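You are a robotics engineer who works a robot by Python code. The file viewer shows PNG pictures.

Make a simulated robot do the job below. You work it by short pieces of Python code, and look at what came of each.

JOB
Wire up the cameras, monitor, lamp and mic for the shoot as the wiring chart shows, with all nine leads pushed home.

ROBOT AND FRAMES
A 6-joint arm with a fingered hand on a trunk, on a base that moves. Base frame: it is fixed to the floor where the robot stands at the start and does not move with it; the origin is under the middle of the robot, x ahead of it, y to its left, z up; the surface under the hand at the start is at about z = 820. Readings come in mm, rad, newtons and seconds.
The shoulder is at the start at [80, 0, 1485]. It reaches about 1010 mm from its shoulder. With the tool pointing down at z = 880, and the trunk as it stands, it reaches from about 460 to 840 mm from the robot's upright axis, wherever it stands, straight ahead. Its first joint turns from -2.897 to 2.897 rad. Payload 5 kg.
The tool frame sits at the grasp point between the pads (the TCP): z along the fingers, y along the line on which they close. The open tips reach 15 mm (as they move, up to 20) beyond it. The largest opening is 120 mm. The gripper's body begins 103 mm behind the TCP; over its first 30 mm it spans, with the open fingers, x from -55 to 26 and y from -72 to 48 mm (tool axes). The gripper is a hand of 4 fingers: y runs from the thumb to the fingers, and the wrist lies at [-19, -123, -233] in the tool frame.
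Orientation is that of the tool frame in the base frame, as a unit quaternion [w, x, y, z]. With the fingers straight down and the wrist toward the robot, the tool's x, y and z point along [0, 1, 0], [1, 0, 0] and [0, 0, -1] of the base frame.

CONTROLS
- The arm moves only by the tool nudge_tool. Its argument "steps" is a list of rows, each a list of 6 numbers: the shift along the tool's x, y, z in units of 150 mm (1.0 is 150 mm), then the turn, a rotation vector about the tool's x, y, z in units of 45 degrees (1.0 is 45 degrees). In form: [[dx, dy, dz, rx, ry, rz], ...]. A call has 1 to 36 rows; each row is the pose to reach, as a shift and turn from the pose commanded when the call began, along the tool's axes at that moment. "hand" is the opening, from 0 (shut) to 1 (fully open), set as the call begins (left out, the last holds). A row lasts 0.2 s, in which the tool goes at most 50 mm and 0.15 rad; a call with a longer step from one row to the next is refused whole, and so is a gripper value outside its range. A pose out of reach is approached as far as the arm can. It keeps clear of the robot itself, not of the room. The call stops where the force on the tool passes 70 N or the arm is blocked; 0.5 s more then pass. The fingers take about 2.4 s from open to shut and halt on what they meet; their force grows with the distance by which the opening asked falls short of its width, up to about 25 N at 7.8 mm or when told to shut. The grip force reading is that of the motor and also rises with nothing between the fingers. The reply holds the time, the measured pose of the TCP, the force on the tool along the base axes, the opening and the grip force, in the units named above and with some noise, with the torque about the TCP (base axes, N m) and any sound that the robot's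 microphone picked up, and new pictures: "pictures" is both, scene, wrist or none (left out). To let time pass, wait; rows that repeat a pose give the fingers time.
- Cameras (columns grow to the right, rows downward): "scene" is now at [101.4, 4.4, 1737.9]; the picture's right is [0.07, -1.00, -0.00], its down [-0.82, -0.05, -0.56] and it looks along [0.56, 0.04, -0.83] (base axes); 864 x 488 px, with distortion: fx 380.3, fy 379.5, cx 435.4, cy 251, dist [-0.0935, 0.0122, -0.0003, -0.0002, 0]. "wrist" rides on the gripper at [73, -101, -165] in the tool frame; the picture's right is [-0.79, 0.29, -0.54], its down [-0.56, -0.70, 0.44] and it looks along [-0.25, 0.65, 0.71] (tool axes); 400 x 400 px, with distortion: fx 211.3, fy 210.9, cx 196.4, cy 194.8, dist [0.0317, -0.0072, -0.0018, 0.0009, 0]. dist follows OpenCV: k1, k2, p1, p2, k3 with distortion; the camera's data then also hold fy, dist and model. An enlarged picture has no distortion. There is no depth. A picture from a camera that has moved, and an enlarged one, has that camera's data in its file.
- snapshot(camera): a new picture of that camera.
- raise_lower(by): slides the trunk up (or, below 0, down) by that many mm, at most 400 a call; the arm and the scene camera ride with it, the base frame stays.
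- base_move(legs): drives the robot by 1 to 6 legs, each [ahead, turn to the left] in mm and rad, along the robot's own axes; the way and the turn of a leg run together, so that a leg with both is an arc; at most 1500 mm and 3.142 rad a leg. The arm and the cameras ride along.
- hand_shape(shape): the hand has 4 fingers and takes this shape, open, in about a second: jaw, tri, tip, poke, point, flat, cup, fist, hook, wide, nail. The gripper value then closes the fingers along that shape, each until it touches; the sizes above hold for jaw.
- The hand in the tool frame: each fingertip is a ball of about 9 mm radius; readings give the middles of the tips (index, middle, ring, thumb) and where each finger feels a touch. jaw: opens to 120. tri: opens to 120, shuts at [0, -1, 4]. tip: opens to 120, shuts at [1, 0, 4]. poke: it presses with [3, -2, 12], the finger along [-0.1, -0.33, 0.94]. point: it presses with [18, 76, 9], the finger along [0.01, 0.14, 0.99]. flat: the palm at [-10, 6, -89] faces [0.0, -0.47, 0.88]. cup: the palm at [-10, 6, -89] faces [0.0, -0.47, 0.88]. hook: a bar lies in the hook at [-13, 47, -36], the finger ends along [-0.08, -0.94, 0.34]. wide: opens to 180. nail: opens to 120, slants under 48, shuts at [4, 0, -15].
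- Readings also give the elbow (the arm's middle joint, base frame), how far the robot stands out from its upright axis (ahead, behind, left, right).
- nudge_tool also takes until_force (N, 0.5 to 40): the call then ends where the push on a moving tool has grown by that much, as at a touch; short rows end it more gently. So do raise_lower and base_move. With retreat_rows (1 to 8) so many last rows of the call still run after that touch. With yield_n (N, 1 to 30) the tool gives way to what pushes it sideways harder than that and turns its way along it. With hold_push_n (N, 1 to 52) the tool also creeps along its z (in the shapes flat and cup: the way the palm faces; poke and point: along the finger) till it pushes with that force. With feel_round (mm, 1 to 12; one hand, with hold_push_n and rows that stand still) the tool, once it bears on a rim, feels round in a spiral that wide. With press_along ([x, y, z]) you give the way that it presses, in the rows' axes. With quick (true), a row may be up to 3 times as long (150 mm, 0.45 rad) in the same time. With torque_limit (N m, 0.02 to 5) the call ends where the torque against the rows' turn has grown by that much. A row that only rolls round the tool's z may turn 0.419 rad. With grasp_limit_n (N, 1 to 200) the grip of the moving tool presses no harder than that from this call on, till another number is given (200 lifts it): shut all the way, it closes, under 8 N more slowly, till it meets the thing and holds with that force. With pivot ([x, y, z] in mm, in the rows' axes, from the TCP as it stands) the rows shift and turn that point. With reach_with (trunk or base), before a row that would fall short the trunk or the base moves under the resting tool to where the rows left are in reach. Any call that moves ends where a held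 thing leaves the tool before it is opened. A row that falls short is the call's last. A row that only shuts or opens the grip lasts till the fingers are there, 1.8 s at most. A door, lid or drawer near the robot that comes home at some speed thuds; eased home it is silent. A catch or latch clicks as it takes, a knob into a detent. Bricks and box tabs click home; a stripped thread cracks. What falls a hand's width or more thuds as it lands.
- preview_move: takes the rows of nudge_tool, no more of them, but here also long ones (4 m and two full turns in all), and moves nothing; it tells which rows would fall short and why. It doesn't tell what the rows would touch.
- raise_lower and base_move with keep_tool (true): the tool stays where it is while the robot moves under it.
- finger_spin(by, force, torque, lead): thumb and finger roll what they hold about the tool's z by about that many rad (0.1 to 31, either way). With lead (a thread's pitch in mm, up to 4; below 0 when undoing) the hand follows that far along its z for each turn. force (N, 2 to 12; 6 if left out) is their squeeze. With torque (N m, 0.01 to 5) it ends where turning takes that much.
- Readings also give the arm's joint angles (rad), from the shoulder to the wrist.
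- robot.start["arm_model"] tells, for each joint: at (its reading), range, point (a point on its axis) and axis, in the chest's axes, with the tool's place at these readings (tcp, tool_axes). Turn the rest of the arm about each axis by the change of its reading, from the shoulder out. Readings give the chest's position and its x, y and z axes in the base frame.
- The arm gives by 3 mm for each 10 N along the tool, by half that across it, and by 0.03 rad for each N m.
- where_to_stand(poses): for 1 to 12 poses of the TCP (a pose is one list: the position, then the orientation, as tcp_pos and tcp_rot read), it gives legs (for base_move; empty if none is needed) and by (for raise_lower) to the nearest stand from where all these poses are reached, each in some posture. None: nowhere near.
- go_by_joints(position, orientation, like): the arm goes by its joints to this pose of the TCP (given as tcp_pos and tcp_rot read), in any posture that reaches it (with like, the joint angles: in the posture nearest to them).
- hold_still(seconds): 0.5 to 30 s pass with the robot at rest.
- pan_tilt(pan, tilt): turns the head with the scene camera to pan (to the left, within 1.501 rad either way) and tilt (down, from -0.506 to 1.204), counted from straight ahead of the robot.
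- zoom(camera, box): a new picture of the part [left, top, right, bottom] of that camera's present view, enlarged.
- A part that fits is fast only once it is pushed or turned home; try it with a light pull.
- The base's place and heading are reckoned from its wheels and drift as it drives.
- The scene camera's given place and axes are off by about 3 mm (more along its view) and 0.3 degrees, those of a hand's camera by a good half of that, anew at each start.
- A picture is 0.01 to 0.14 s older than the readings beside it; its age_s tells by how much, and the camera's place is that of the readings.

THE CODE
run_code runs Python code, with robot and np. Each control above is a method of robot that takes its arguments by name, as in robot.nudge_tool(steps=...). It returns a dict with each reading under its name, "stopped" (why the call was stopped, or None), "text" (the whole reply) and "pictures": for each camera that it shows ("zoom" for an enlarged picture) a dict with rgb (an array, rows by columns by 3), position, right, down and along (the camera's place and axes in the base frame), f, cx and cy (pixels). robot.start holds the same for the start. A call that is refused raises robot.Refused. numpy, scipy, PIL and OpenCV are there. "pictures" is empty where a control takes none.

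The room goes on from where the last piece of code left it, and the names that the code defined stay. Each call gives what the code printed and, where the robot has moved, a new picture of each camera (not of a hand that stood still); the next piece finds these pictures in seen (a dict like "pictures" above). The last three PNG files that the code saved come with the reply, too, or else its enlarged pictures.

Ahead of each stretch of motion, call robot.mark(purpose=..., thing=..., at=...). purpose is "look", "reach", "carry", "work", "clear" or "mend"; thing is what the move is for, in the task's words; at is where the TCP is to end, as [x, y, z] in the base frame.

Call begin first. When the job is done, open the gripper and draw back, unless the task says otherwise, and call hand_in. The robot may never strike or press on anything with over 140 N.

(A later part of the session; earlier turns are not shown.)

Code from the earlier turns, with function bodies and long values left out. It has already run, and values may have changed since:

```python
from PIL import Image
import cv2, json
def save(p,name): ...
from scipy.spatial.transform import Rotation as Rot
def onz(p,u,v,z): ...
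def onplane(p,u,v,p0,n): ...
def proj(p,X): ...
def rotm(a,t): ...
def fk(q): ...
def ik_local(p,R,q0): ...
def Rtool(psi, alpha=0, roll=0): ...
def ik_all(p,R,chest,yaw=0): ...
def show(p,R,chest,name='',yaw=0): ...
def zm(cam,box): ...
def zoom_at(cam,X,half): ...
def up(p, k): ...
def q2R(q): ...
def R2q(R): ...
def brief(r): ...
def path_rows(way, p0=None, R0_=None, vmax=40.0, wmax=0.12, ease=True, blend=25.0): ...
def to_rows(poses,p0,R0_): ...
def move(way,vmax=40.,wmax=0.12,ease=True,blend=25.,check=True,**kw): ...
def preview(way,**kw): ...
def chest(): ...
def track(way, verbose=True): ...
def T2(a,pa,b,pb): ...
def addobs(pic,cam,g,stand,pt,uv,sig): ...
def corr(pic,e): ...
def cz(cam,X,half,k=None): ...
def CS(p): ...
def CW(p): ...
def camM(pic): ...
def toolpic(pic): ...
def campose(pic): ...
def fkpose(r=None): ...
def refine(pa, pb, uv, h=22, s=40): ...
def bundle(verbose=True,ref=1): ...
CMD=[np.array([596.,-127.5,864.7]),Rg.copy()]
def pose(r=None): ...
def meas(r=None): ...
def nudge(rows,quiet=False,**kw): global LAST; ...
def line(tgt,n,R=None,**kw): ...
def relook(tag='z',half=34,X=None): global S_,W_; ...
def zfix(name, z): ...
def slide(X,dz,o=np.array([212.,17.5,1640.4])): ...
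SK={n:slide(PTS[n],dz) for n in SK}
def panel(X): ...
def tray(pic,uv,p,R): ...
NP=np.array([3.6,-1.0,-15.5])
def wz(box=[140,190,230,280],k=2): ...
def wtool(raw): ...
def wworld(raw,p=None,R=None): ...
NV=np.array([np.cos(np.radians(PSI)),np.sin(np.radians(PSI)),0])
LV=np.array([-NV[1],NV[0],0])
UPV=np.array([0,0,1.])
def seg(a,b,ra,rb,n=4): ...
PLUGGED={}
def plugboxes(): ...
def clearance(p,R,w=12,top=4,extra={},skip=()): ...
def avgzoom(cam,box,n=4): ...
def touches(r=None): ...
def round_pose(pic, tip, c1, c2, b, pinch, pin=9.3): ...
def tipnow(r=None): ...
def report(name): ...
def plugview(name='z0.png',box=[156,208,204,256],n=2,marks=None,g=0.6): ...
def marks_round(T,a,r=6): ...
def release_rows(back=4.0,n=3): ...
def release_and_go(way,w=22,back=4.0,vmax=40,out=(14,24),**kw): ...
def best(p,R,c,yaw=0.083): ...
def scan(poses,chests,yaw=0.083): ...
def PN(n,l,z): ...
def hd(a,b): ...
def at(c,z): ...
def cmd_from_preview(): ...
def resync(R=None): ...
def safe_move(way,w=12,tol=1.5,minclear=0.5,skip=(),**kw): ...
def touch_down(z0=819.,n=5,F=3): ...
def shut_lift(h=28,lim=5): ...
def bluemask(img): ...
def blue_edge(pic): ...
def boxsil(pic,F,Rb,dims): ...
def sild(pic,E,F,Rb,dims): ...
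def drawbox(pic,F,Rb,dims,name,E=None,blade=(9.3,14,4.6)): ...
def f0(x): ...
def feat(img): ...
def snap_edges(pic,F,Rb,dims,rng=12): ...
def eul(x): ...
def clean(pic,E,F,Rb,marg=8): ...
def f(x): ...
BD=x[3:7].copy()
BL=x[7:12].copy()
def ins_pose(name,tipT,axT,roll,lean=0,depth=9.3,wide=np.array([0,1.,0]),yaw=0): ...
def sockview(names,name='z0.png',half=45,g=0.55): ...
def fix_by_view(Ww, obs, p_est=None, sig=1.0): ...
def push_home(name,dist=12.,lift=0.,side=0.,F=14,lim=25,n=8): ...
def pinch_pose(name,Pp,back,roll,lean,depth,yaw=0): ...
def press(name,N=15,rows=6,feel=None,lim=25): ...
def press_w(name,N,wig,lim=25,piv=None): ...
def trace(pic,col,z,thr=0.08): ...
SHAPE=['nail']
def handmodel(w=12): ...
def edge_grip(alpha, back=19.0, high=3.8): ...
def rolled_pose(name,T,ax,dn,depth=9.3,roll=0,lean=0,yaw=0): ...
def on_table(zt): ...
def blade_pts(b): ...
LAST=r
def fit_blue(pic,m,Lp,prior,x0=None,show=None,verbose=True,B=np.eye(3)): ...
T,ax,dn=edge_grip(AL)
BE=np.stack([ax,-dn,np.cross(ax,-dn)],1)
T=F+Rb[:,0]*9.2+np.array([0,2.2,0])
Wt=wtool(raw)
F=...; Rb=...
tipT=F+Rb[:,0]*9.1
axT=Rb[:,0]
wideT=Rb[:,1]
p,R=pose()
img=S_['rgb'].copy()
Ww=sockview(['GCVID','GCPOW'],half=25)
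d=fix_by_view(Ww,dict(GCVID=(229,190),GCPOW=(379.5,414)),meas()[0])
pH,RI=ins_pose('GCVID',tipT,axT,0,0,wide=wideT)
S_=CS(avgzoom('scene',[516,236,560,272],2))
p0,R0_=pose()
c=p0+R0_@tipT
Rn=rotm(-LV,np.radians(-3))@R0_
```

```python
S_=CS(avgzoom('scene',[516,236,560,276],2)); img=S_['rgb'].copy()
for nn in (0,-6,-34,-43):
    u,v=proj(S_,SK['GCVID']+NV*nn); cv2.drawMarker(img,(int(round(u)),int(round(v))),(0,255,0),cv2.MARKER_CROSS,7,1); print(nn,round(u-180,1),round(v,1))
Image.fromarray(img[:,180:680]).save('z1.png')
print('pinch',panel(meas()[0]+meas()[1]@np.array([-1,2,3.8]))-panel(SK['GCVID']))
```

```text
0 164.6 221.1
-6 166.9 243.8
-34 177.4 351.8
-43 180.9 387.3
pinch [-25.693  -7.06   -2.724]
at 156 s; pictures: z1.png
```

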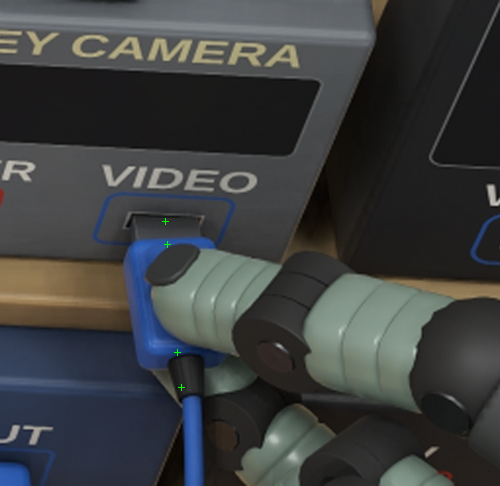

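```python
def press_adj(name,N,piv,steps,lim=25):
    # steps: (side, up, lean, roll, yaw) cumulative
    p0,R0_=pose(); c=p0+R0_@piv; poses=[]
    for sd,upz,le,ro,ya in steps:
        R=rotm(UPV,np.radians(ya))@rotm(-LV,np.radians(le))@rotm(NV,np.radians(ro))@R0_; poses.append((c+LV*sd+UPV*upz-R@piv,R))
    r=nudge(to_rows(poses,p0,R0_),quiet=True,hold_push_n=N,press_along=[float(v) for v in R0_.T@NV],hand=0,grasp_limit_n=lim); CMD[1]=poses[-1][1]
    known=('clock','tcp_pos','tcp_rot','contact_force','ft_torque','width','finger_force','shape','fingertips','joint','elbow','trunk travel','robot x','stands out','chest','head pan')
    print([l for l in r['text'].split('\n') if not l.startswith(known)],'T',r['ft_torque'],'w',r['width'],'ff',r['finger_force'],r['fingertips'][0],r['fingertips'][3]); report(name); return r
r=press_adj('GCVID',20,np.array([-1,2,3.8]),[(0.7,0.5,-2.5,0.7,0),(1.4,1,-5,1.4,0),(2.1,1.5,-7.5,2,0),(2.8,2,-10,2.5,0)]+[(2.8,2,-10,2.5,0)]*2)
P=plugview(box=[145,200,225,280])
```

```text
['mean force: [-14.44, -6.32, -0.4]', 'touch: [[0.2, 7.7, 5.2], -, -, [-4.3, -2.7, 3.6]]'] T [0.03, 0.07, 0.03] w 3.0 ff 24.9 [1.8, 12.4, 5.5] [-5.7, -9.8, 1.4]
   tip rel socket: meas [12.7 -1.7 -6. ] cmd [12.7 -1.7 -6. ] F panel [-14.5  -5.2   0.7]
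at 157 s; pictures: scene, wrist, z0.png
```

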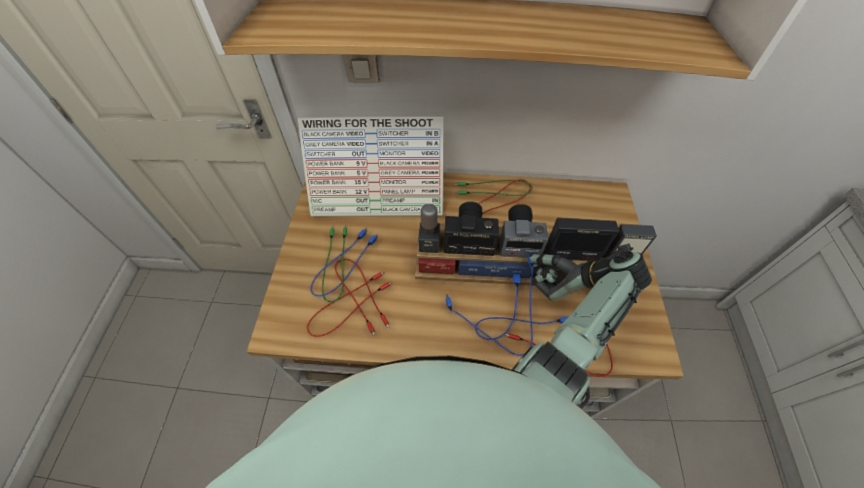

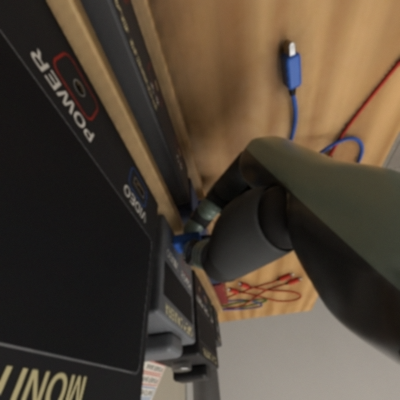

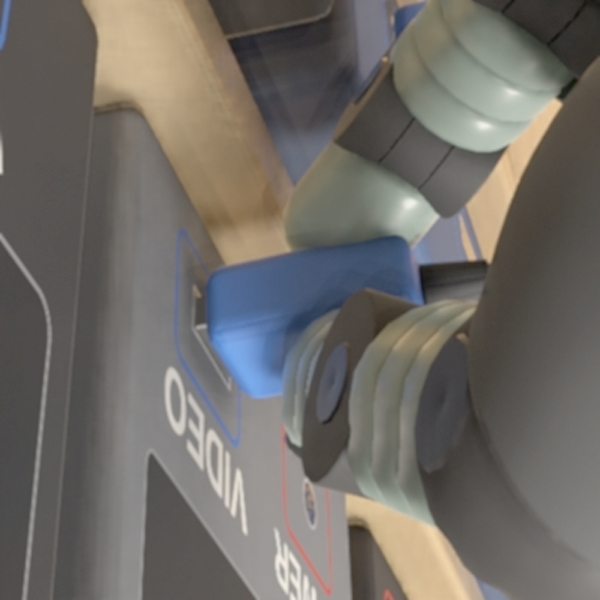

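```python
r=press_adj('GCVID',21,np.array([-1,2,3.8]),[(-0.3,0,0,0,0),(-0.6,0,-1,0,0),(-1,0,-2,0,0),(-1,0,-2,0,0),(-1,0,-2,0,0)])
P=plugview(box=[155,215,205,265])
```

```text
['mean force: [-18.1, -4.37, 0.65]', 'touch: [[-0.3, 7.9, 6.5], -, -, [-4.9, -3.6, 3.5]]', 'heard: snap'] T [0.11, 0.05, 0.03] w 2.9 ff 25.2 [1.8, 12.4, 5.5] [-6.7, -9.4, 1.4]
   tip rel socket: meas [14.8 -2.  -6.1] cmd [14.9 -1.9 -5.9] F panel [-19.5  -3.7   1.1]
at 159 s; pictures: scene, wrist, z0.png
```

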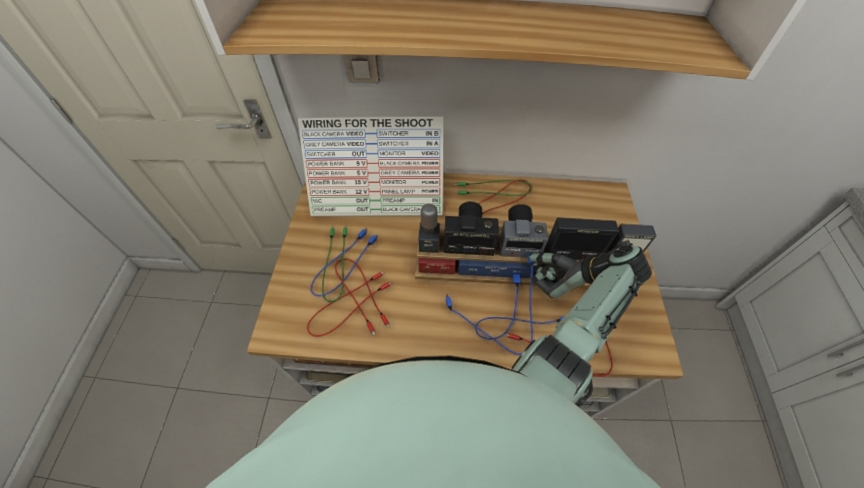

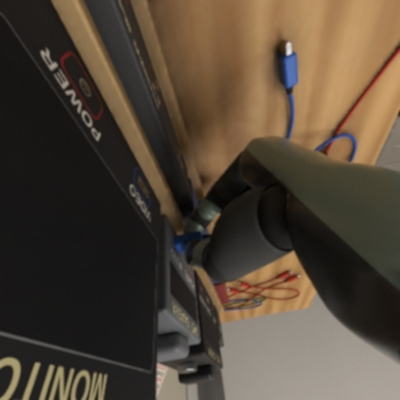

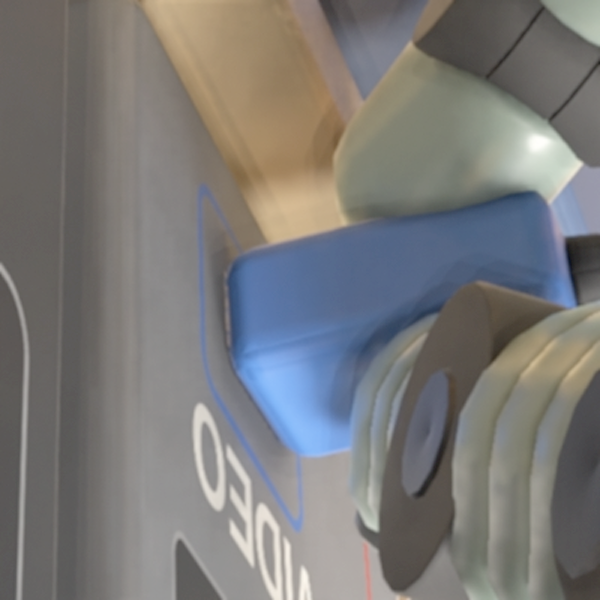

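```python
PLUGGED['GCVID']='blue'
S_=CS(avgzoom('scene',[425,282,585,372],1)); save(S_,'z0.png')
S2=CS(avgzoom('scene',[432,288,472,318],2)); Image.fromarray(S2['rgb'][:,150:700]).save('z1.png')
```

```text
at 159 s; pictures: z0.png, z1.png
```

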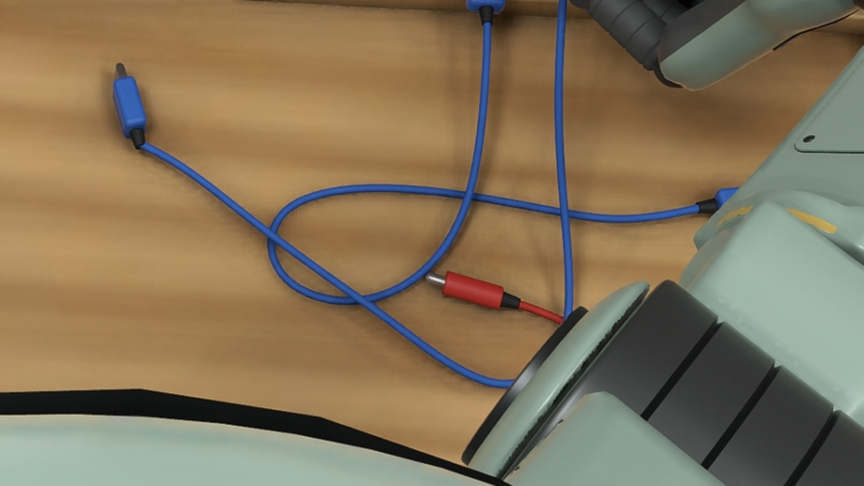

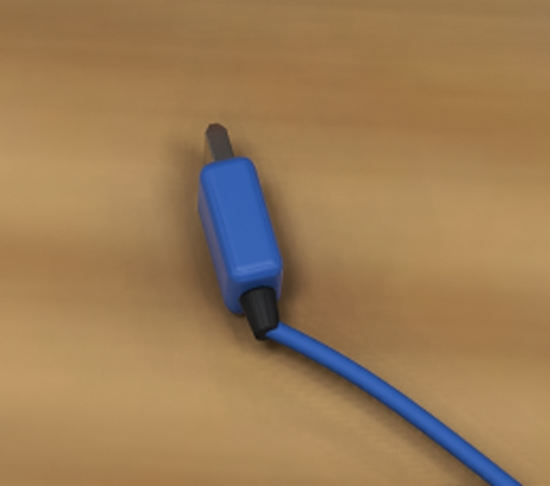

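```python
At=onz(S2,217+150,126,836.3); Ar=onz(S2,262+150,333,829.6); psA=hd(At,Ar); print(panel(At),panel(Ar),psA,np.linalg.norm((At-Ar)[:2]))
Rg=Rtool(psA,0); yv=Rg[:,1]; hA=Rg[:,0]; c0=At-hA*29.2-Rg@NP
robot.mark(purpose='clear',thing='blue plug in grey camera VIDEO',at=[float(x) for x in at(c0,900)])
p0,R0_=pose()
rel=[(p0-NV*5+UPV*0.5,R0_),(p0-NV*10+UPV*1,R0_),(p0-NV*12+UPV*1-LV*2,R0_),(p0-NV*17-LV*12+UPV*2,R0_),(p0-NV*28-LV*28+UPV*5,R0_)]
way=[(PN(-70,-185,985),Rtool(5,30,60)),(PN(-90,-70,985),Rtool(8,12,25)),(at(c0,905),Rg)]
poses=rel+path_rows(way,rel[-1][0],R0_,40,0.13)
c,yaw=chest(); Rz=rotm(UPV,yaw); q=np.array(LAST['joint angles']); E_=[]
for p,R in poses:
    q,e=ik_local(Rz.T@(p-c),Rz.T@R,q); E_.append(e)
print(len(poses),max(E_),sorted([clearance(p,R,22,1)[0] for p,R in poses[1:]])[:4])
assert max(E_)<2
r=nudge(to_rows(poses,p0,R0_),hand=22/120,quiet=True); print(r['stopped'],meas()[0],CMD[0],np.degrees(Rot.from_matrix(meas()[1]@CMD[1].T).as_rotvec())); CMD[0],CMD[1]=meas()
r=robot.hand_shape(shape='nail'); LAST=r; SHAPE[0]='nail'
p0,R0_=pose(); poses=[(p0+(at(c0,862)-p0)*min(1,k/8),Rg) for k in range(1,10)]
r=nudge(to_rows(poses,p0,R0_),hand=32/120)
raw=wz([125,195,225,295]); save(raw,'z0.png'); Wt=wtool(raw)
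```

```text
[-61.241  67.993 836.3  ] [-104.456   56.7    829.6  ] 19.52515383953318 44.66632774479232
22 4.5242538324750277e-11 [(-1.9, 'index', 'plug GCVID'), (-1.9, 'index', 'plug GCVID'), (0.2, 'index', 'plug GCVID'), (17.2, 'index', 'plug GCVID')]
None [674.409  44.15  904.488] [665.728  41.129 905.   ] [-0.245  0.074 -0.073]
t 166.5 p [665.8  42.1 862.7] F [-0.8, 0.0, -0.1] T [-0.02, 0.03, 0.02] w 33.1 ff 0.0 stop None
   tips [4.1, 24.1, -14.3] [2.6, -26.3, -17.2] q [-0.243, 0.143, 0.0, 1.515, -0.646, -1.632, 1.506]
   > joints allow a turn about the tool's z of: [0.873, -4.189]
   cmd [665.728  41.129 862.   ] fk [665.448  42.756 860.829] dR [0.226 0.039 0.04 ]
at 166 s; pictures: scene, wrist, z0.png
```

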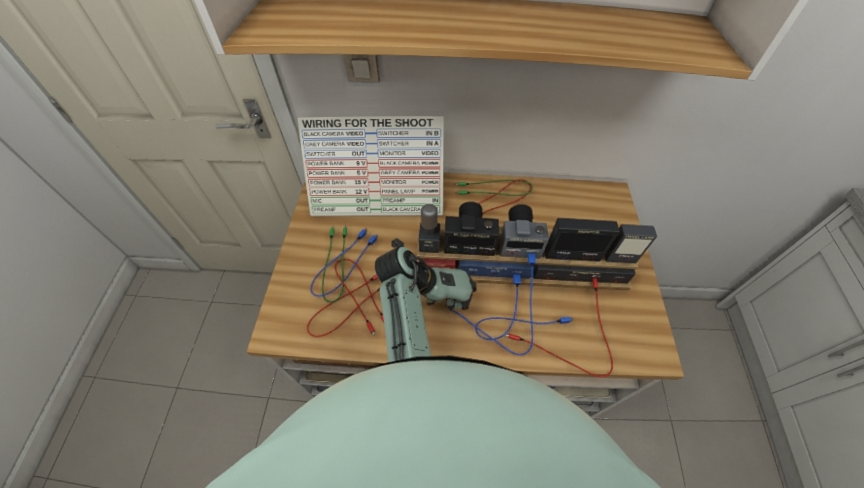

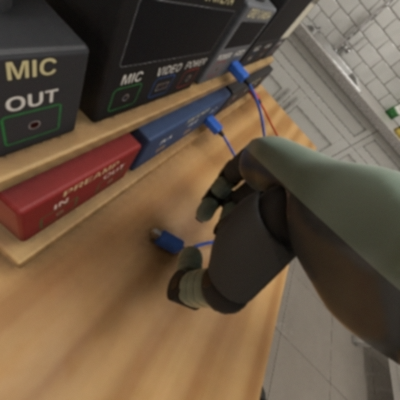

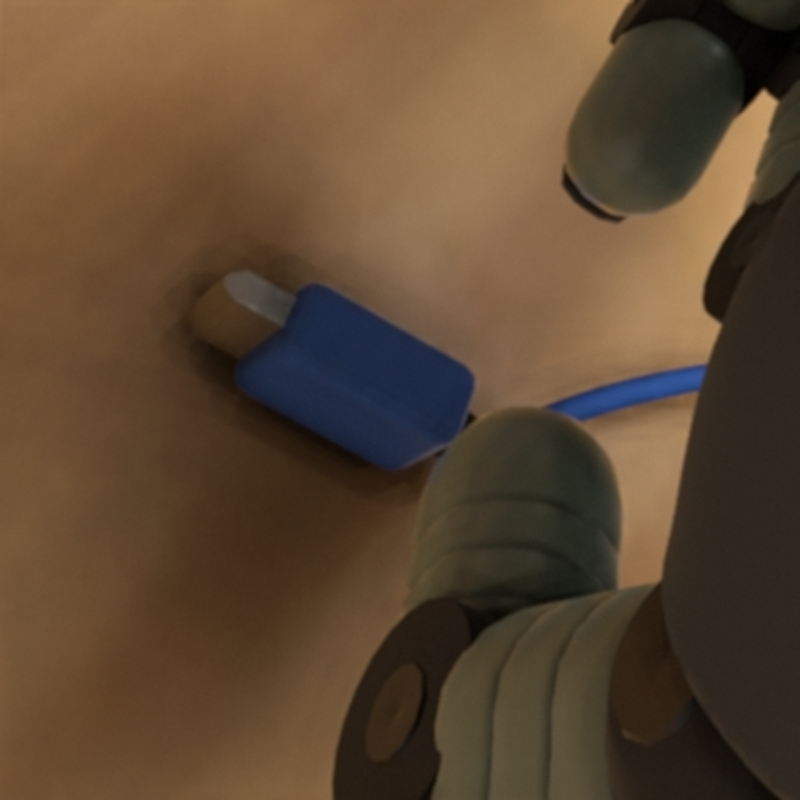

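```python
zc=CMD[0][2]; a=onz(Wt,227,277,zc-836.3); b=onz(Wt,298,305,zc-839); c=onz(Wt,455,402,zc-839); print(a,b,c)
p0,R0_=pose(); yc=(b[1]+c[1])/2; cc=p0+yv*yc
robot.mark(purpose='work',thing='blue plug, tip it flat',at=[float(x) for x in at(cc-yv*26,831)])
poses=[(at(cc-yv*a_,z),Rg) for a_,z in [(0.5,850),(2,838),(4,831.8),(11,831.5),(19,831.3),(26,830.5)]]
r=nudge(to_rows(poses,p0,R0_))
raw=wz([135,175,245,285]); save(raw,'z0.png'); Wt=wtool(raw)
```

```text
[33.387  1.056 25.7  ] [24.071  1.492 23.   ] [-0.806  1.485 23.   ]
t 168.1 p [656.1  65.7 830. ] F [-0.9, 0.1, -1.1] T [0.01, 0.03, -0.04] w 32.6 ff 0.1 stop None
   tips [3.7, 26.2, -15.1] [2.6, -26.3, -17.2] q [-0.298, 0.15, 0.0, 1.414, -0.644, -1.588, 1.609]
   > joints allow a turn about the tool's z of: [1.571, -4.363]
   cmd [657.535  64.23  830.5  ] fk [658.056  65.724 829.483] dR [ 0.132 -0.093  0.04 ]
at 168 s; pictures: scene, wrist, z0.png
```

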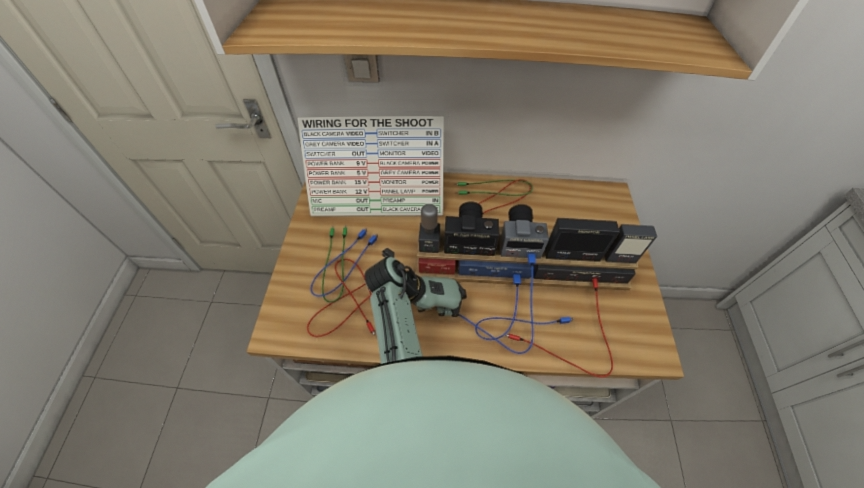

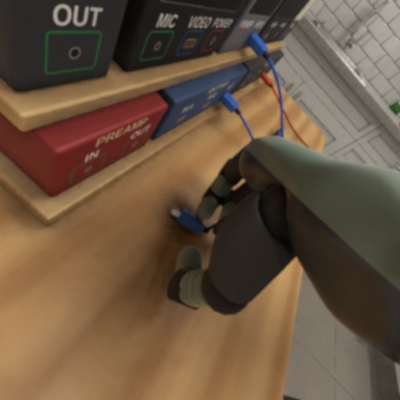

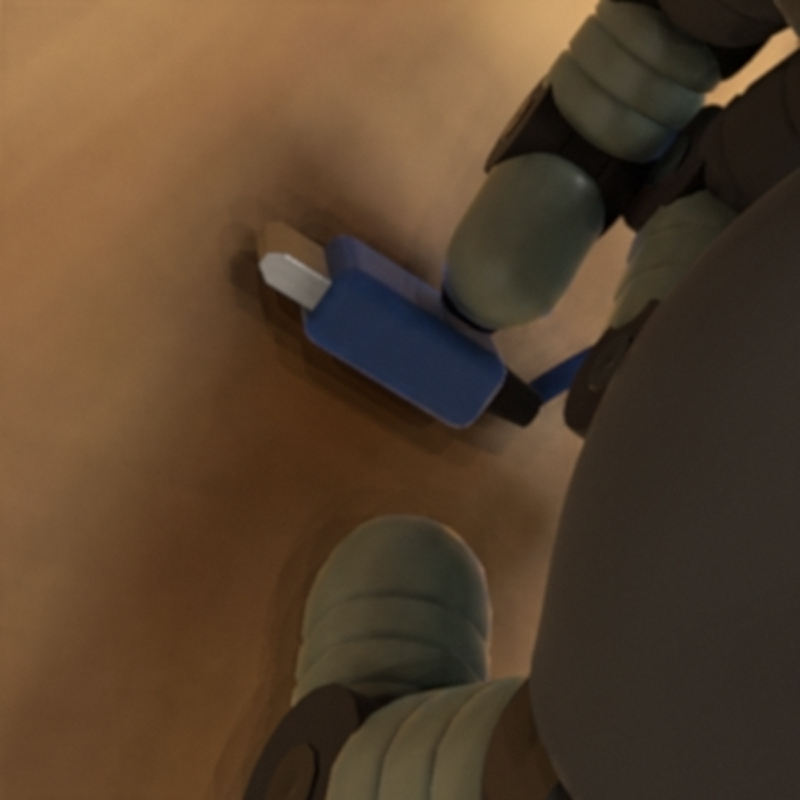

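```python
p0,R0_=pose()
poses=[(at(p0-yv*a_,z),Rg) for a_,z in [(2,830),(4,829),(5.5,827.5),(6,826),(6,824.5),(6,823)]]
r=nudge(to_rows(poses,p0,R0_),until_force=2); CMD[1]=Rg.copy()
raw=wz([135,175,245,285]); save(raw,'z0.png'); Wt=wtool(raw)
```

```text
t 170.0 p [657.1  69.7 826.3] F [0.4, -0.6, 1.4] T [-0.04, -0.03, 0.02] w 31.7 ff 0.0 stop stopped in row 6: the force on the tool changed by as much as was asked; the commanded pose now lies on the row's line, as far along as the tool got
   tips [2.7, 24.4, -15.0] [2.6, -26.3, -17.2] q [-0.312, 0.154, 0.0, 1.396, -0.644, -1.587, 1.628]
   > touch: [[8.1, 19.8, -4.9], -, -, -]
   > joints allow a turn about the tool's z of: [1.571, -4.363]
   > stopped in row 6: the force on the tool changed by as much as was asked; the commanded pose now lies on the row's line, as far along as the tool got
   cmd [656.632  70.557 825.792] fk [656.165  71.414 825.284] dR [0. 0. 0.]
at 170 s; pictures: scene, wrist, z0.png
```

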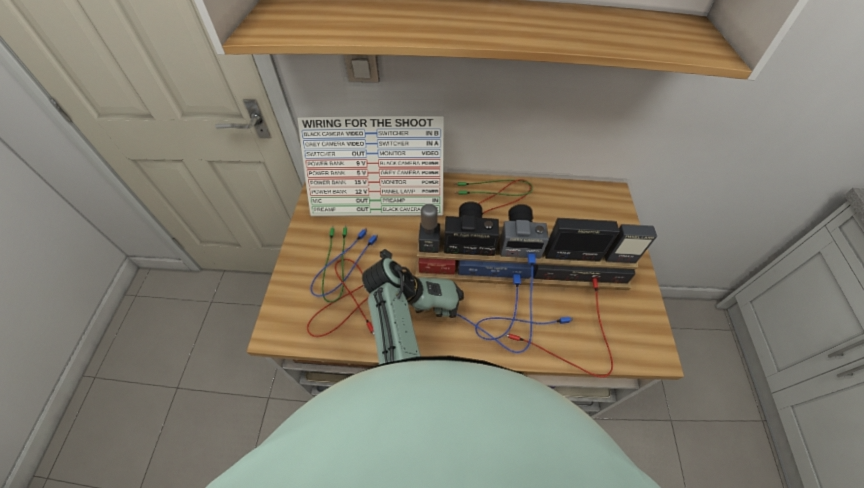

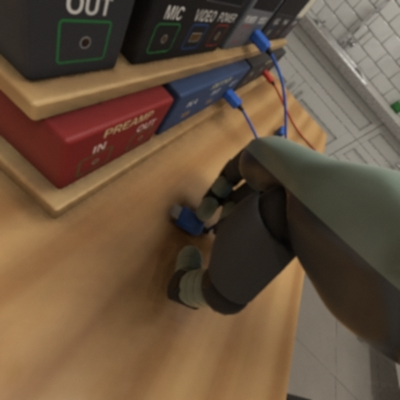

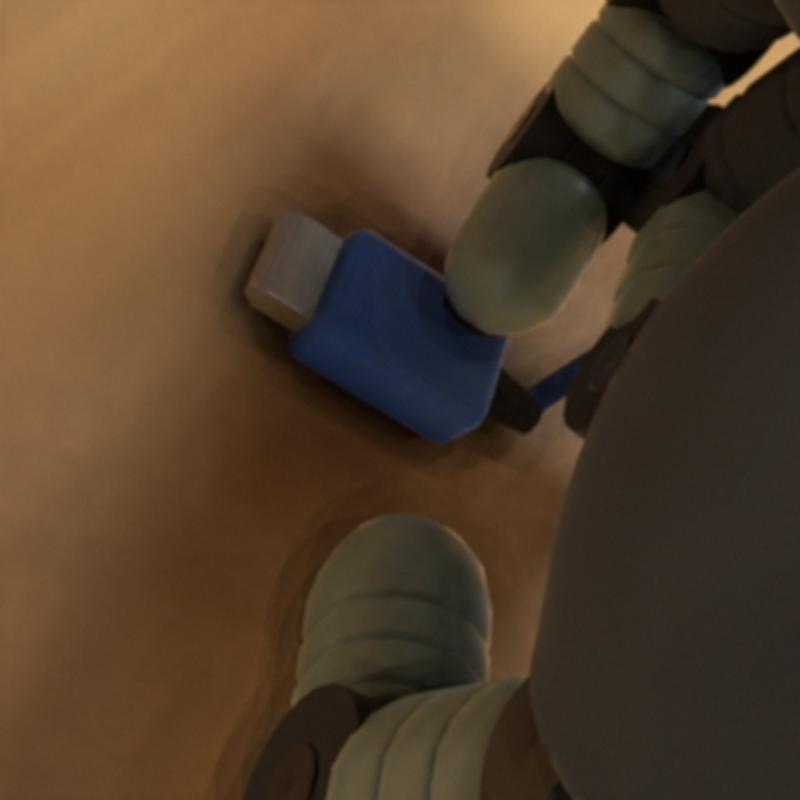

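```python
p0,R0_=pose()
r=nudge(to_rows([(p0+UPV*2.5,Rg),(p0+UPV*3.5+yv*1.0,Rg)],p0,R0_),quiet=True)
raw=up(zm('wrist',[155,195,225,265]),1.5); save(raw,'z0.png'); Wt=wtool(raw)
```

```text
at 171 s; pictures: scene, wrist, z0.png
```

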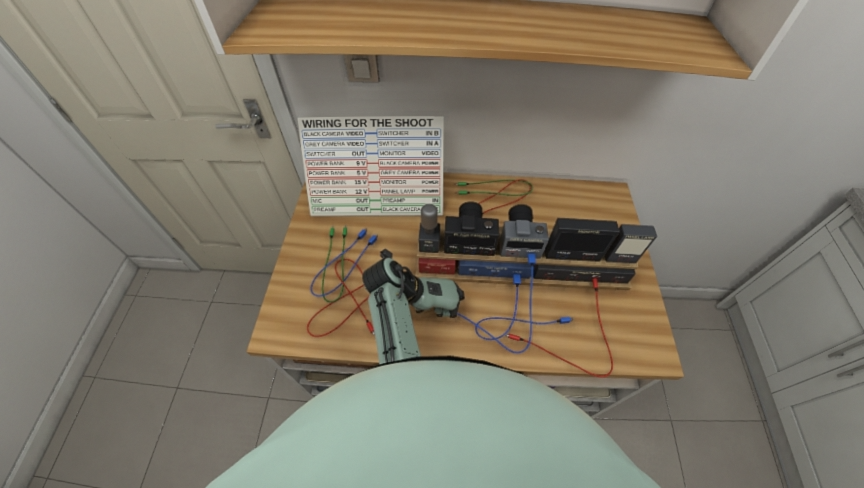

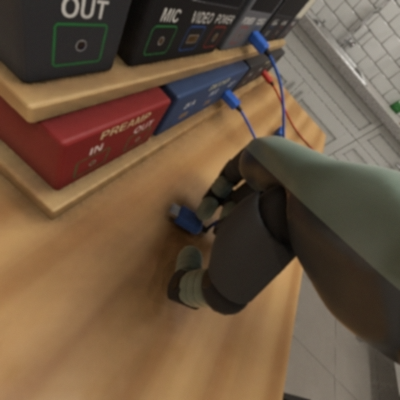

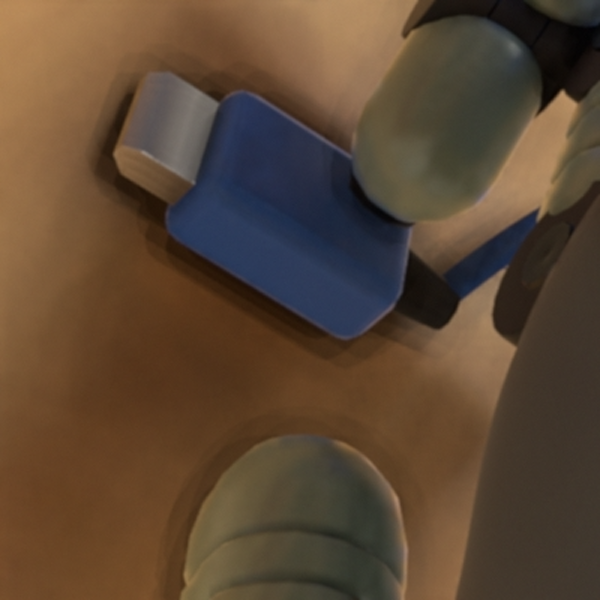

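```python
F,Rb=fit_blue(Wt,dict(fr=(220,103),nr=(195,185),fc=(168,72),nc=(141,152),nt=(120,146),nbr=(172,205)),[(245,91),(290,117),(345,150),(411,240),(401,295),(375,322),(345,338),(250,285),(185,247),(166,220)],on_table(CMD[0][2]-819.6),[24,12,0,0,0,0.2])
S_=CS(avgzoom('scene',[452,300,542,362],1)); save(S_,'z0.png')
```

```text
F [24.  18.   1.6] ypr [-1.4  0.6 12.1] rms 0.68 sd [0.4 0.6 1. ]
at 171 s; pictures: z0.png
```

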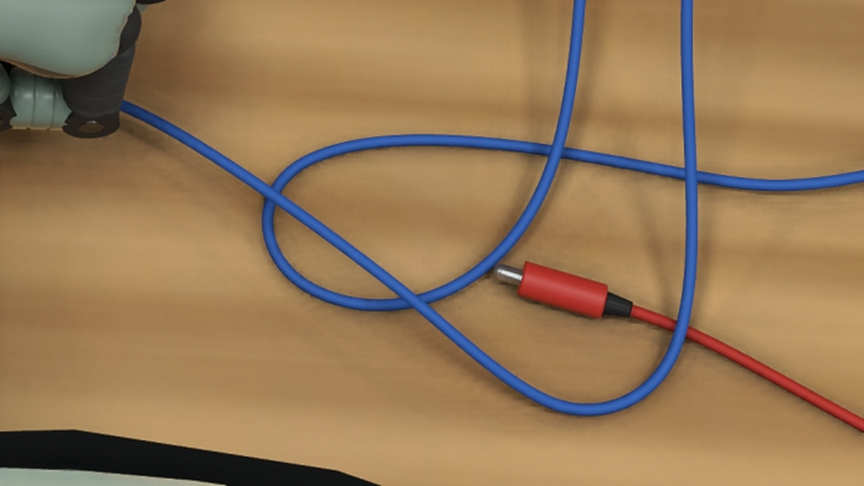

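```python
import inspect, time
a=robot.snapshot(camera='scene'); b=robot.snapshot(camera='wrist')
```

```text
save (p, name)
ray (p, u, v)
onz (p, u, v, z)
onplane (p, u, v, p0, n)
proj (p, X)
tri (rays)
rotm (a, t)
fk (q)
ik_local (p, R, q0)
Rtool (psi, alpha=0, roll=0)
ik_all (p, R, chest, yaw=0)
show (p, R, chest, name='', yaw=0)
chest ()
zm (cam, box)
zoom_at (cam, X, half)
up (p, k)
q2R (q)
R2q (R)
pose (r=None)
brief (r)
path_rows (way, p0=None, R0_=None, vmax=40.0, wmax=0.12, ease=True, blend=25.0)
to_rows (poses, p0, R0_)
move (way, vmax=40.0, wmax=0.12, ease=True, blend=25.0, check=True, **kw)
preview (way, **kw)
track (way, verbose=True)
T2 (a, pa, b, pb)
addobs (pic, cam, g, stand, pt, uv, sig)
corr (pic, e)
bundle (verbose=True, ref=1)
cz (cam, X, half, k=None)
CS (p)
CW (p)
camM (pic)
toolpic (pic)
campose (pic)
fkpose (r=None)
refine (pa, pb, uv, h=22, s=40)
meas (r=None)
line (tgt, n, R=None, **kw)
relook (tag='z', half=34, X=None)
zfix (name, z)
slide (X, dz, o=array([ 212. ,   17.5, 1640.4]))
panel (X)
tray (pic, uv, p, R)
wz (box=[140, 190, 230, 280], k=2)
wtool (raw)
wworld (raw, p=None, R=None)
seg (a, b, ra, rb, n=4)
handmodel (w=12)
plugboxes ()
clearance (p, R, w=12, top=4, extra={}, skip=())
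ins_pose (name, tipT, axT, roll, lean=0, depth=9.3, wide=array([0., 1., 0.]), yaw=0)
avgzoom (cam, box, n=4)
touches (r=None)
round_pose (pic, tip, c1, c2, b, pinch, pin=9.3)
tipnow (r=None)
report (name)
plugview (name='z0.png', box=[156, 208, 204, 256], n=2, marks=None, g=0.6)
marks_round (T, a, r=6)
release_rows (back=4.0, n=3)
release_and_go (way, w=22, back=4.0, vmax=40, out=(14, 24), **kw)
best (p, R, c, yaw=0.083)
scan (poses, chests, yaw=0.083)
PN (n, l, z)
hd (a, b)
at (c, z)
cmd_from_preview ()
resync (R=None)
safe_move (way, w=12, tol=1.5, minclear=0.5, skip=(), **kw)
touch_down (z0=819.0, n=5, F=3)
shut_lift (h=28, lim=5)
bluemask (img)
blue_edge (pic)
boxsil (pic, F, Rb, dims)
sild (pic, E, F, Rb, dims)
drawbox (pic, F, Rb, dims, name, E=None, blade=(9.3, 14, 4.6))
f0 (x)
feat (img)
snap_edges (pic, F, Rb, dims, rng=12)
blade_pts (b)
eul (x)
f (x)
clean (pic, E, F, Rb, marg=8)
sockview (names, name='z0.png', half=45, g=0.55)
fix_by_view (Ww, obs, p_est=None, sig=1.0)
push_home (name, dist=12.0, lift=0.0, side=0.0, F=14, lim=25, n=8)
pinch_pose (name, Pp, back, roll, lean, depth, yaw=0)
press (name, N=15, rows=6, feel=None, lim=25)
press_w (name, N, wig, lim=25, piv=None)
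trace (pic, col, z, thr=0.08)
_hm (w=12)
edge_grip (alpha, back=19.0, high=3.8)
rolled_pose (name, T, ax, dn, depth=9.3, roll=0, lean=0, yaw=0)
fit_blue (pic, m, Lp, prior, x0=None, show=None, verbose=True, B=array([[1., 0., 0.],
       [0., 1., 0.],
       [0., 0., 1.]]))
on_table (zt)
press_adj (name, N, piv, steps, lim=25)
at 171 s; pictures: none, as the robot has not moved
```

```python
save(a['pictures']['scene'],'s0.png'); save(b['pictures']['wrist'],'w0.png')
```

```text
at 171 s; pictures: s0.png, w0.png
```

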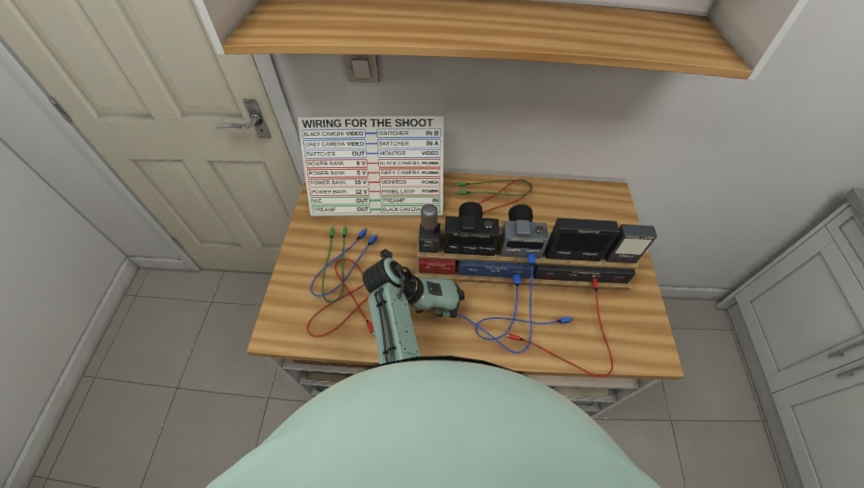

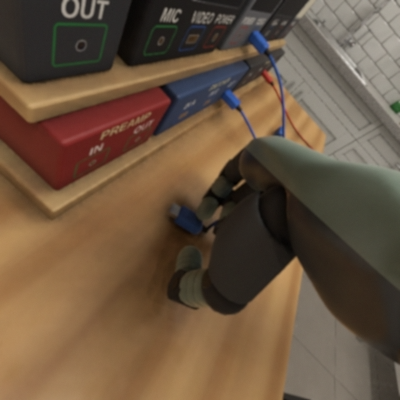

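```python
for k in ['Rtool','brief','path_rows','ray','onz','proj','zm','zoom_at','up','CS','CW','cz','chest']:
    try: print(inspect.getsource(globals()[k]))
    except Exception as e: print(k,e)
w=wz([150,180,250,280],1.5); save(w,'z0.png')
s=zm('scene',[400,250,620,390]); save(s,'z1.png')
print(LAST['text'])
```

```text
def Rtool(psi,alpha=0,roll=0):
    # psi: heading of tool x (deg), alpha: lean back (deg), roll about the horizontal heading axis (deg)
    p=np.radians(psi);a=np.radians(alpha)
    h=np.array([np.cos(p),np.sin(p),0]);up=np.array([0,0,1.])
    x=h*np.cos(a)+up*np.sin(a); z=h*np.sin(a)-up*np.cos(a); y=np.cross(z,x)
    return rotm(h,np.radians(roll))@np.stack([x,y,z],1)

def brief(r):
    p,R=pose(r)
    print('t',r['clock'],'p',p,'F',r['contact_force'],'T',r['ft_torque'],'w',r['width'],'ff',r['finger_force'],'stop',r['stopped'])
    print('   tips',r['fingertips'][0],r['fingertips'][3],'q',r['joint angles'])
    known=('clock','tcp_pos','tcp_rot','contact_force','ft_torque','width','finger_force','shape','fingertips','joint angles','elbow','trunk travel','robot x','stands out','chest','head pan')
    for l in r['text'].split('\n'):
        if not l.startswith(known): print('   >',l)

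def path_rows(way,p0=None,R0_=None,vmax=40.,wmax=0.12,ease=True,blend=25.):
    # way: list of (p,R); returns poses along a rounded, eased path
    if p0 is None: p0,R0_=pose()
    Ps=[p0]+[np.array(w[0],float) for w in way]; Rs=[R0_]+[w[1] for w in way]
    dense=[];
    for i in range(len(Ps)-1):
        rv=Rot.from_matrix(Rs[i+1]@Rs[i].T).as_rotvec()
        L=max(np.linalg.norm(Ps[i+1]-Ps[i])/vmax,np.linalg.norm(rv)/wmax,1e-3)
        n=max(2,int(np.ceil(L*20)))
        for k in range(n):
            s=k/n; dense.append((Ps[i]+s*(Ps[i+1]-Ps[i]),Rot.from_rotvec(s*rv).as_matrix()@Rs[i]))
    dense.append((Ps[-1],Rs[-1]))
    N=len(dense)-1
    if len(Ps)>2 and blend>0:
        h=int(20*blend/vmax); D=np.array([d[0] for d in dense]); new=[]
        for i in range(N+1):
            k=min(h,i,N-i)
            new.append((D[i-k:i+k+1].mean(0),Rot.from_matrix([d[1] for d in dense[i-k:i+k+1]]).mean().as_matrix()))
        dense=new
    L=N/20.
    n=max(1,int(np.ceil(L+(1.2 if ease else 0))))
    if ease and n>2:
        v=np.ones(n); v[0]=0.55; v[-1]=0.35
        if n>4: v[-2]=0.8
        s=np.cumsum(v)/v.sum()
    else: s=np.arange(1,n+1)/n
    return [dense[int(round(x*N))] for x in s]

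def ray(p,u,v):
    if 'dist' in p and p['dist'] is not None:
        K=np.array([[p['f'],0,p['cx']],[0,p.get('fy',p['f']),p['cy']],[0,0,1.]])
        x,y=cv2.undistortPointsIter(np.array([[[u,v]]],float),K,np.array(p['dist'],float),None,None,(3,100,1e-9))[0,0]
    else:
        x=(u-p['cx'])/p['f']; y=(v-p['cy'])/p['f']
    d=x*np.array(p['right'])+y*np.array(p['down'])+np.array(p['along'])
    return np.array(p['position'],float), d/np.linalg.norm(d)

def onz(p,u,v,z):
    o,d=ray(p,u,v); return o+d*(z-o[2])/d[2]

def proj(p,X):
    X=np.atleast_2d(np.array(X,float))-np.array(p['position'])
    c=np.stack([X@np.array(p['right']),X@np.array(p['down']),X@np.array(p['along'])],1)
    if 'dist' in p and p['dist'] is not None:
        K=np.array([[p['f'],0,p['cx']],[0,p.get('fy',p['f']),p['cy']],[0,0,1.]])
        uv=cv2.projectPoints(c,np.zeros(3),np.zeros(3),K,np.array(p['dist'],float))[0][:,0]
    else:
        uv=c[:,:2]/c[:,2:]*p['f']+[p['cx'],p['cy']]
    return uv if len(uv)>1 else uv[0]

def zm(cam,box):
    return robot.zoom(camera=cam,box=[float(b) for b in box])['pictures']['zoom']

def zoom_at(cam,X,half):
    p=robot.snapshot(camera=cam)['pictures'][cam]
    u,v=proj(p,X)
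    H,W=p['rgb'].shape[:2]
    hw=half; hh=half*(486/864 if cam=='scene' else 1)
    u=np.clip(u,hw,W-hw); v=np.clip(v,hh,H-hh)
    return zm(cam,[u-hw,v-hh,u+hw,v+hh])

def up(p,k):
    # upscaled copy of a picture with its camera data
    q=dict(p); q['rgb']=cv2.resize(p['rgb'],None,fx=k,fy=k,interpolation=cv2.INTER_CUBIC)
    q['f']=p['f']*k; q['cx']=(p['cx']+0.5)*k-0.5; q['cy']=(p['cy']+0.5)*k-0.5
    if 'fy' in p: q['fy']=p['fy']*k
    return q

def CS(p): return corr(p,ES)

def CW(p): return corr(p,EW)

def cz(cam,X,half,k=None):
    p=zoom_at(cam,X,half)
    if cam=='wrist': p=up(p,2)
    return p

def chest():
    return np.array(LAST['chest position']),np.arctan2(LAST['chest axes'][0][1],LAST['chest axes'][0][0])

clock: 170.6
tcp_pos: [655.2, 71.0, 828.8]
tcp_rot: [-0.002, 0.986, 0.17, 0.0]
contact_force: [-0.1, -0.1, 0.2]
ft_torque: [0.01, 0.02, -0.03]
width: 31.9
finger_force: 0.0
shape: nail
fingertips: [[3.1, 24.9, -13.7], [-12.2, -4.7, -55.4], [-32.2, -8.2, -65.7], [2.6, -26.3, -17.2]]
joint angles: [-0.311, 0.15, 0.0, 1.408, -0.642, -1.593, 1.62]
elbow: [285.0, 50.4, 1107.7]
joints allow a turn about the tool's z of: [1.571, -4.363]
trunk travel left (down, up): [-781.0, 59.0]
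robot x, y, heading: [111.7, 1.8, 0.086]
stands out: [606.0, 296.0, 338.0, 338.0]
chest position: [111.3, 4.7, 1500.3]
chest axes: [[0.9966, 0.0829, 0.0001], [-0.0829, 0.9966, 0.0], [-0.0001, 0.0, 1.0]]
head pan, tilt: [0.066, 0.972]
at 171 s; pictures: z0.png, z1.png
```

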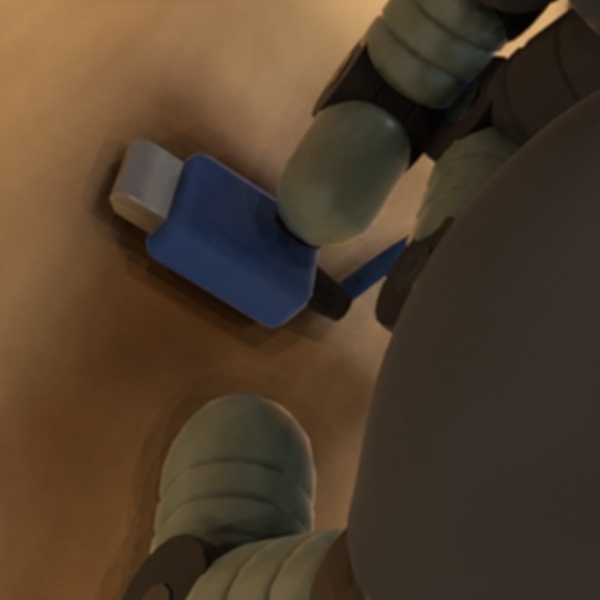

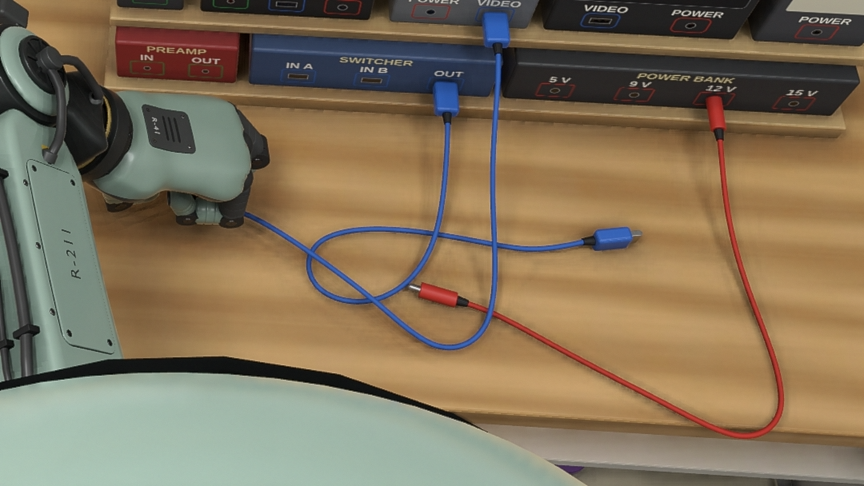

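```python
BX=[156,186,236,266]
A0=wtool(up(avgzoom('wrist',BX,4),1.5))
robot.mark(purpose='work',thing='blue lead plug',at=[float(v) for v in CMD[0]])
LAST=robot.hold_still(seconds=3)
A1=wtool(up(avgzoom('wrist',BX,4),1.5))
def gam(p,g=0.6): return (255*(p['rgb']/255.)**g).astype(np.uint8)
Image.fromarray(np.hstack([gam(A0),gam(A1)])).save('z0.png')
print(LAST['contact_force'],LAST['fingertips'],LAST.get('touch'))
```

```text
[0.5, -0.5, 0.3] [[3.1, 24.9, -13.7], [-12.2, -4.7, -55.4], [-32.2, -8.2, -65.7], [2.6, -26.3, -17.2]] None
at 174 s; pictures: scene, wrist, z0.png
```

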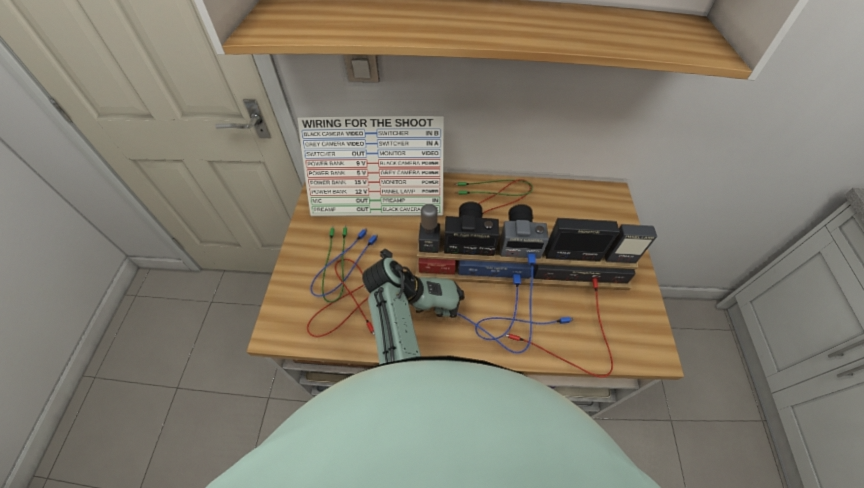

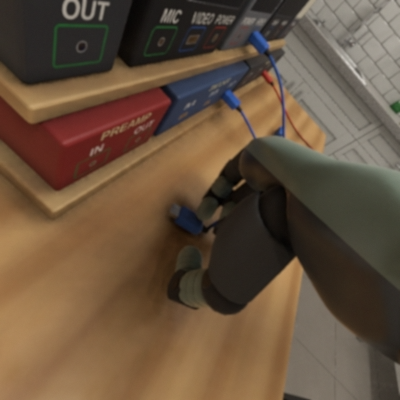

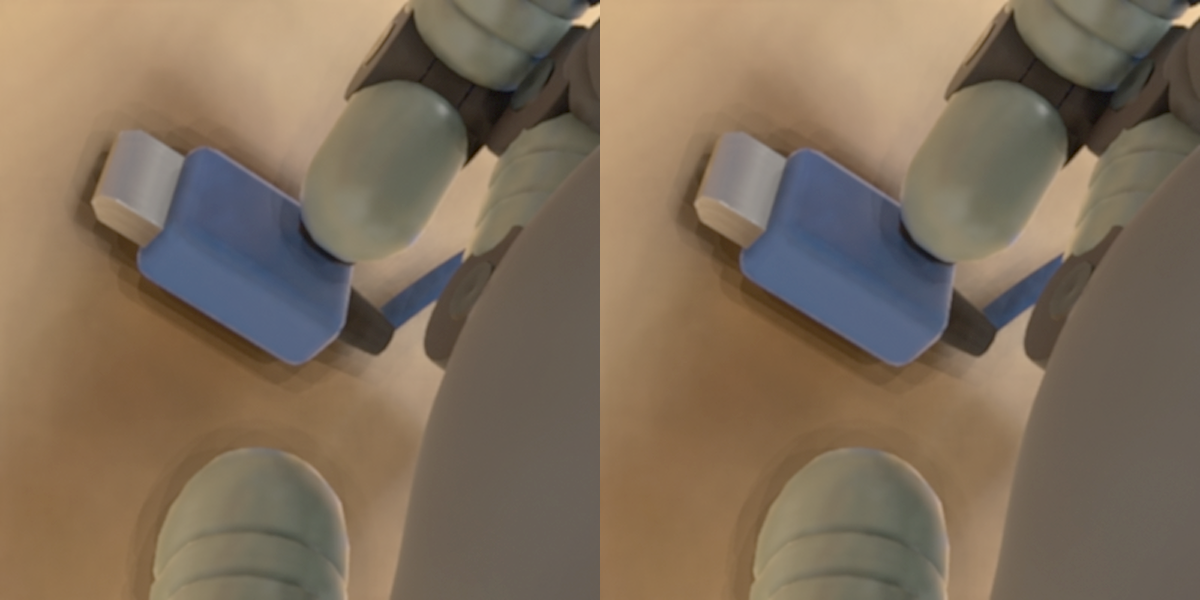

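```python
zt=CMD[0][2]-819.8
x0=[24,18,1.6,0,0,np.radians(12)]
F=np.array(x0[:3]);Rb=eul(x0[3:])
m={'fr':(184,155),'fc':(138,131),'nc':(111,201),'nr':(162,230),'nbr':(140,247)}
Lp=[(204,147),(225,158),(250,173),(275,188),(295,200),(138,265),(150,283),(190,306),(230,330),(270,353),(293,364),(320,348),(340,332),(349,305),(352,275)]
F,Rb=fit_blue(A1,m,Lp,on_table(zt),x0)
def drawfit(pic,F,Rb,name,extra=[]):
    img=gam(pic).copy(); P,H=boxsil(pic,F,Rb,BD); cv2.polylines(img,[P[H.vertices].round().astype(np.int32)],True,(255,255,0),1)
    for k,v in blade_pts(BL).items():
        u,w=proj(pic,F+Rb@np.array(v)); cv2.drawMarker(img,(int(round(u)),int(round(w))),(255,0,0),cv2.MARKER_CROSS,7,1)
    for X,r in extra:
        u,w=proj(pic,X); rp=r*pic['f']/((X-pic['position'])@pic['along']); cv2.circle(img,(int(round(u)),int(round(w))),max(1,int(round(rp))),(0,255,0),1)
    Image.fromarray(img).save(name); return img
T=np.array(LAST['fingertips'])
drawfit(A1,F,Rb,'z0.png',[(T[0],9),(T[3],9)]);
for uv in [(301,222),(315,248),(335,260),(352,263)]:
    X=onplane(A1,*uv,F-Rb[:,2]*6.2,Rb[:,2]); print(uv,X.round(1),(Rb.T@(X-F)).round(1))
try: print(robot.preview_move(steps=[[0,0,0,0,0,0]],hand=0.075)['text'])
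except Exception as e: print(e)
```

```text
F [24.2 17.6  1.5] ypr [-1.7  1.1 11.6] rms 0.85 sd [0.5 0.6 1.1]
(301, 222) [ 6.8 23.7 -4. ] [-17.7   4.4  -6.2]
(315, 248) [ 3.8 20.8 -4.7] [-20.6   1.4  -6.2]
(335, 260) [ 0.4 21.  -4.7] [-24.    1.5  -6.2]
(352, 263) [-2.2 22.4 -4.5] [-26.7   2.8  -6.2]
every row is in reach
fingertips at the last pose, as now bent (base frame): [[667.0, 47.0, 843.0], [643.0, 70.0, 884.0], [622.0, 66.0, 894.0], [650.0, 95.0, 847.0]]
at 174 s; pictures: scene, wrist, z0.png
```

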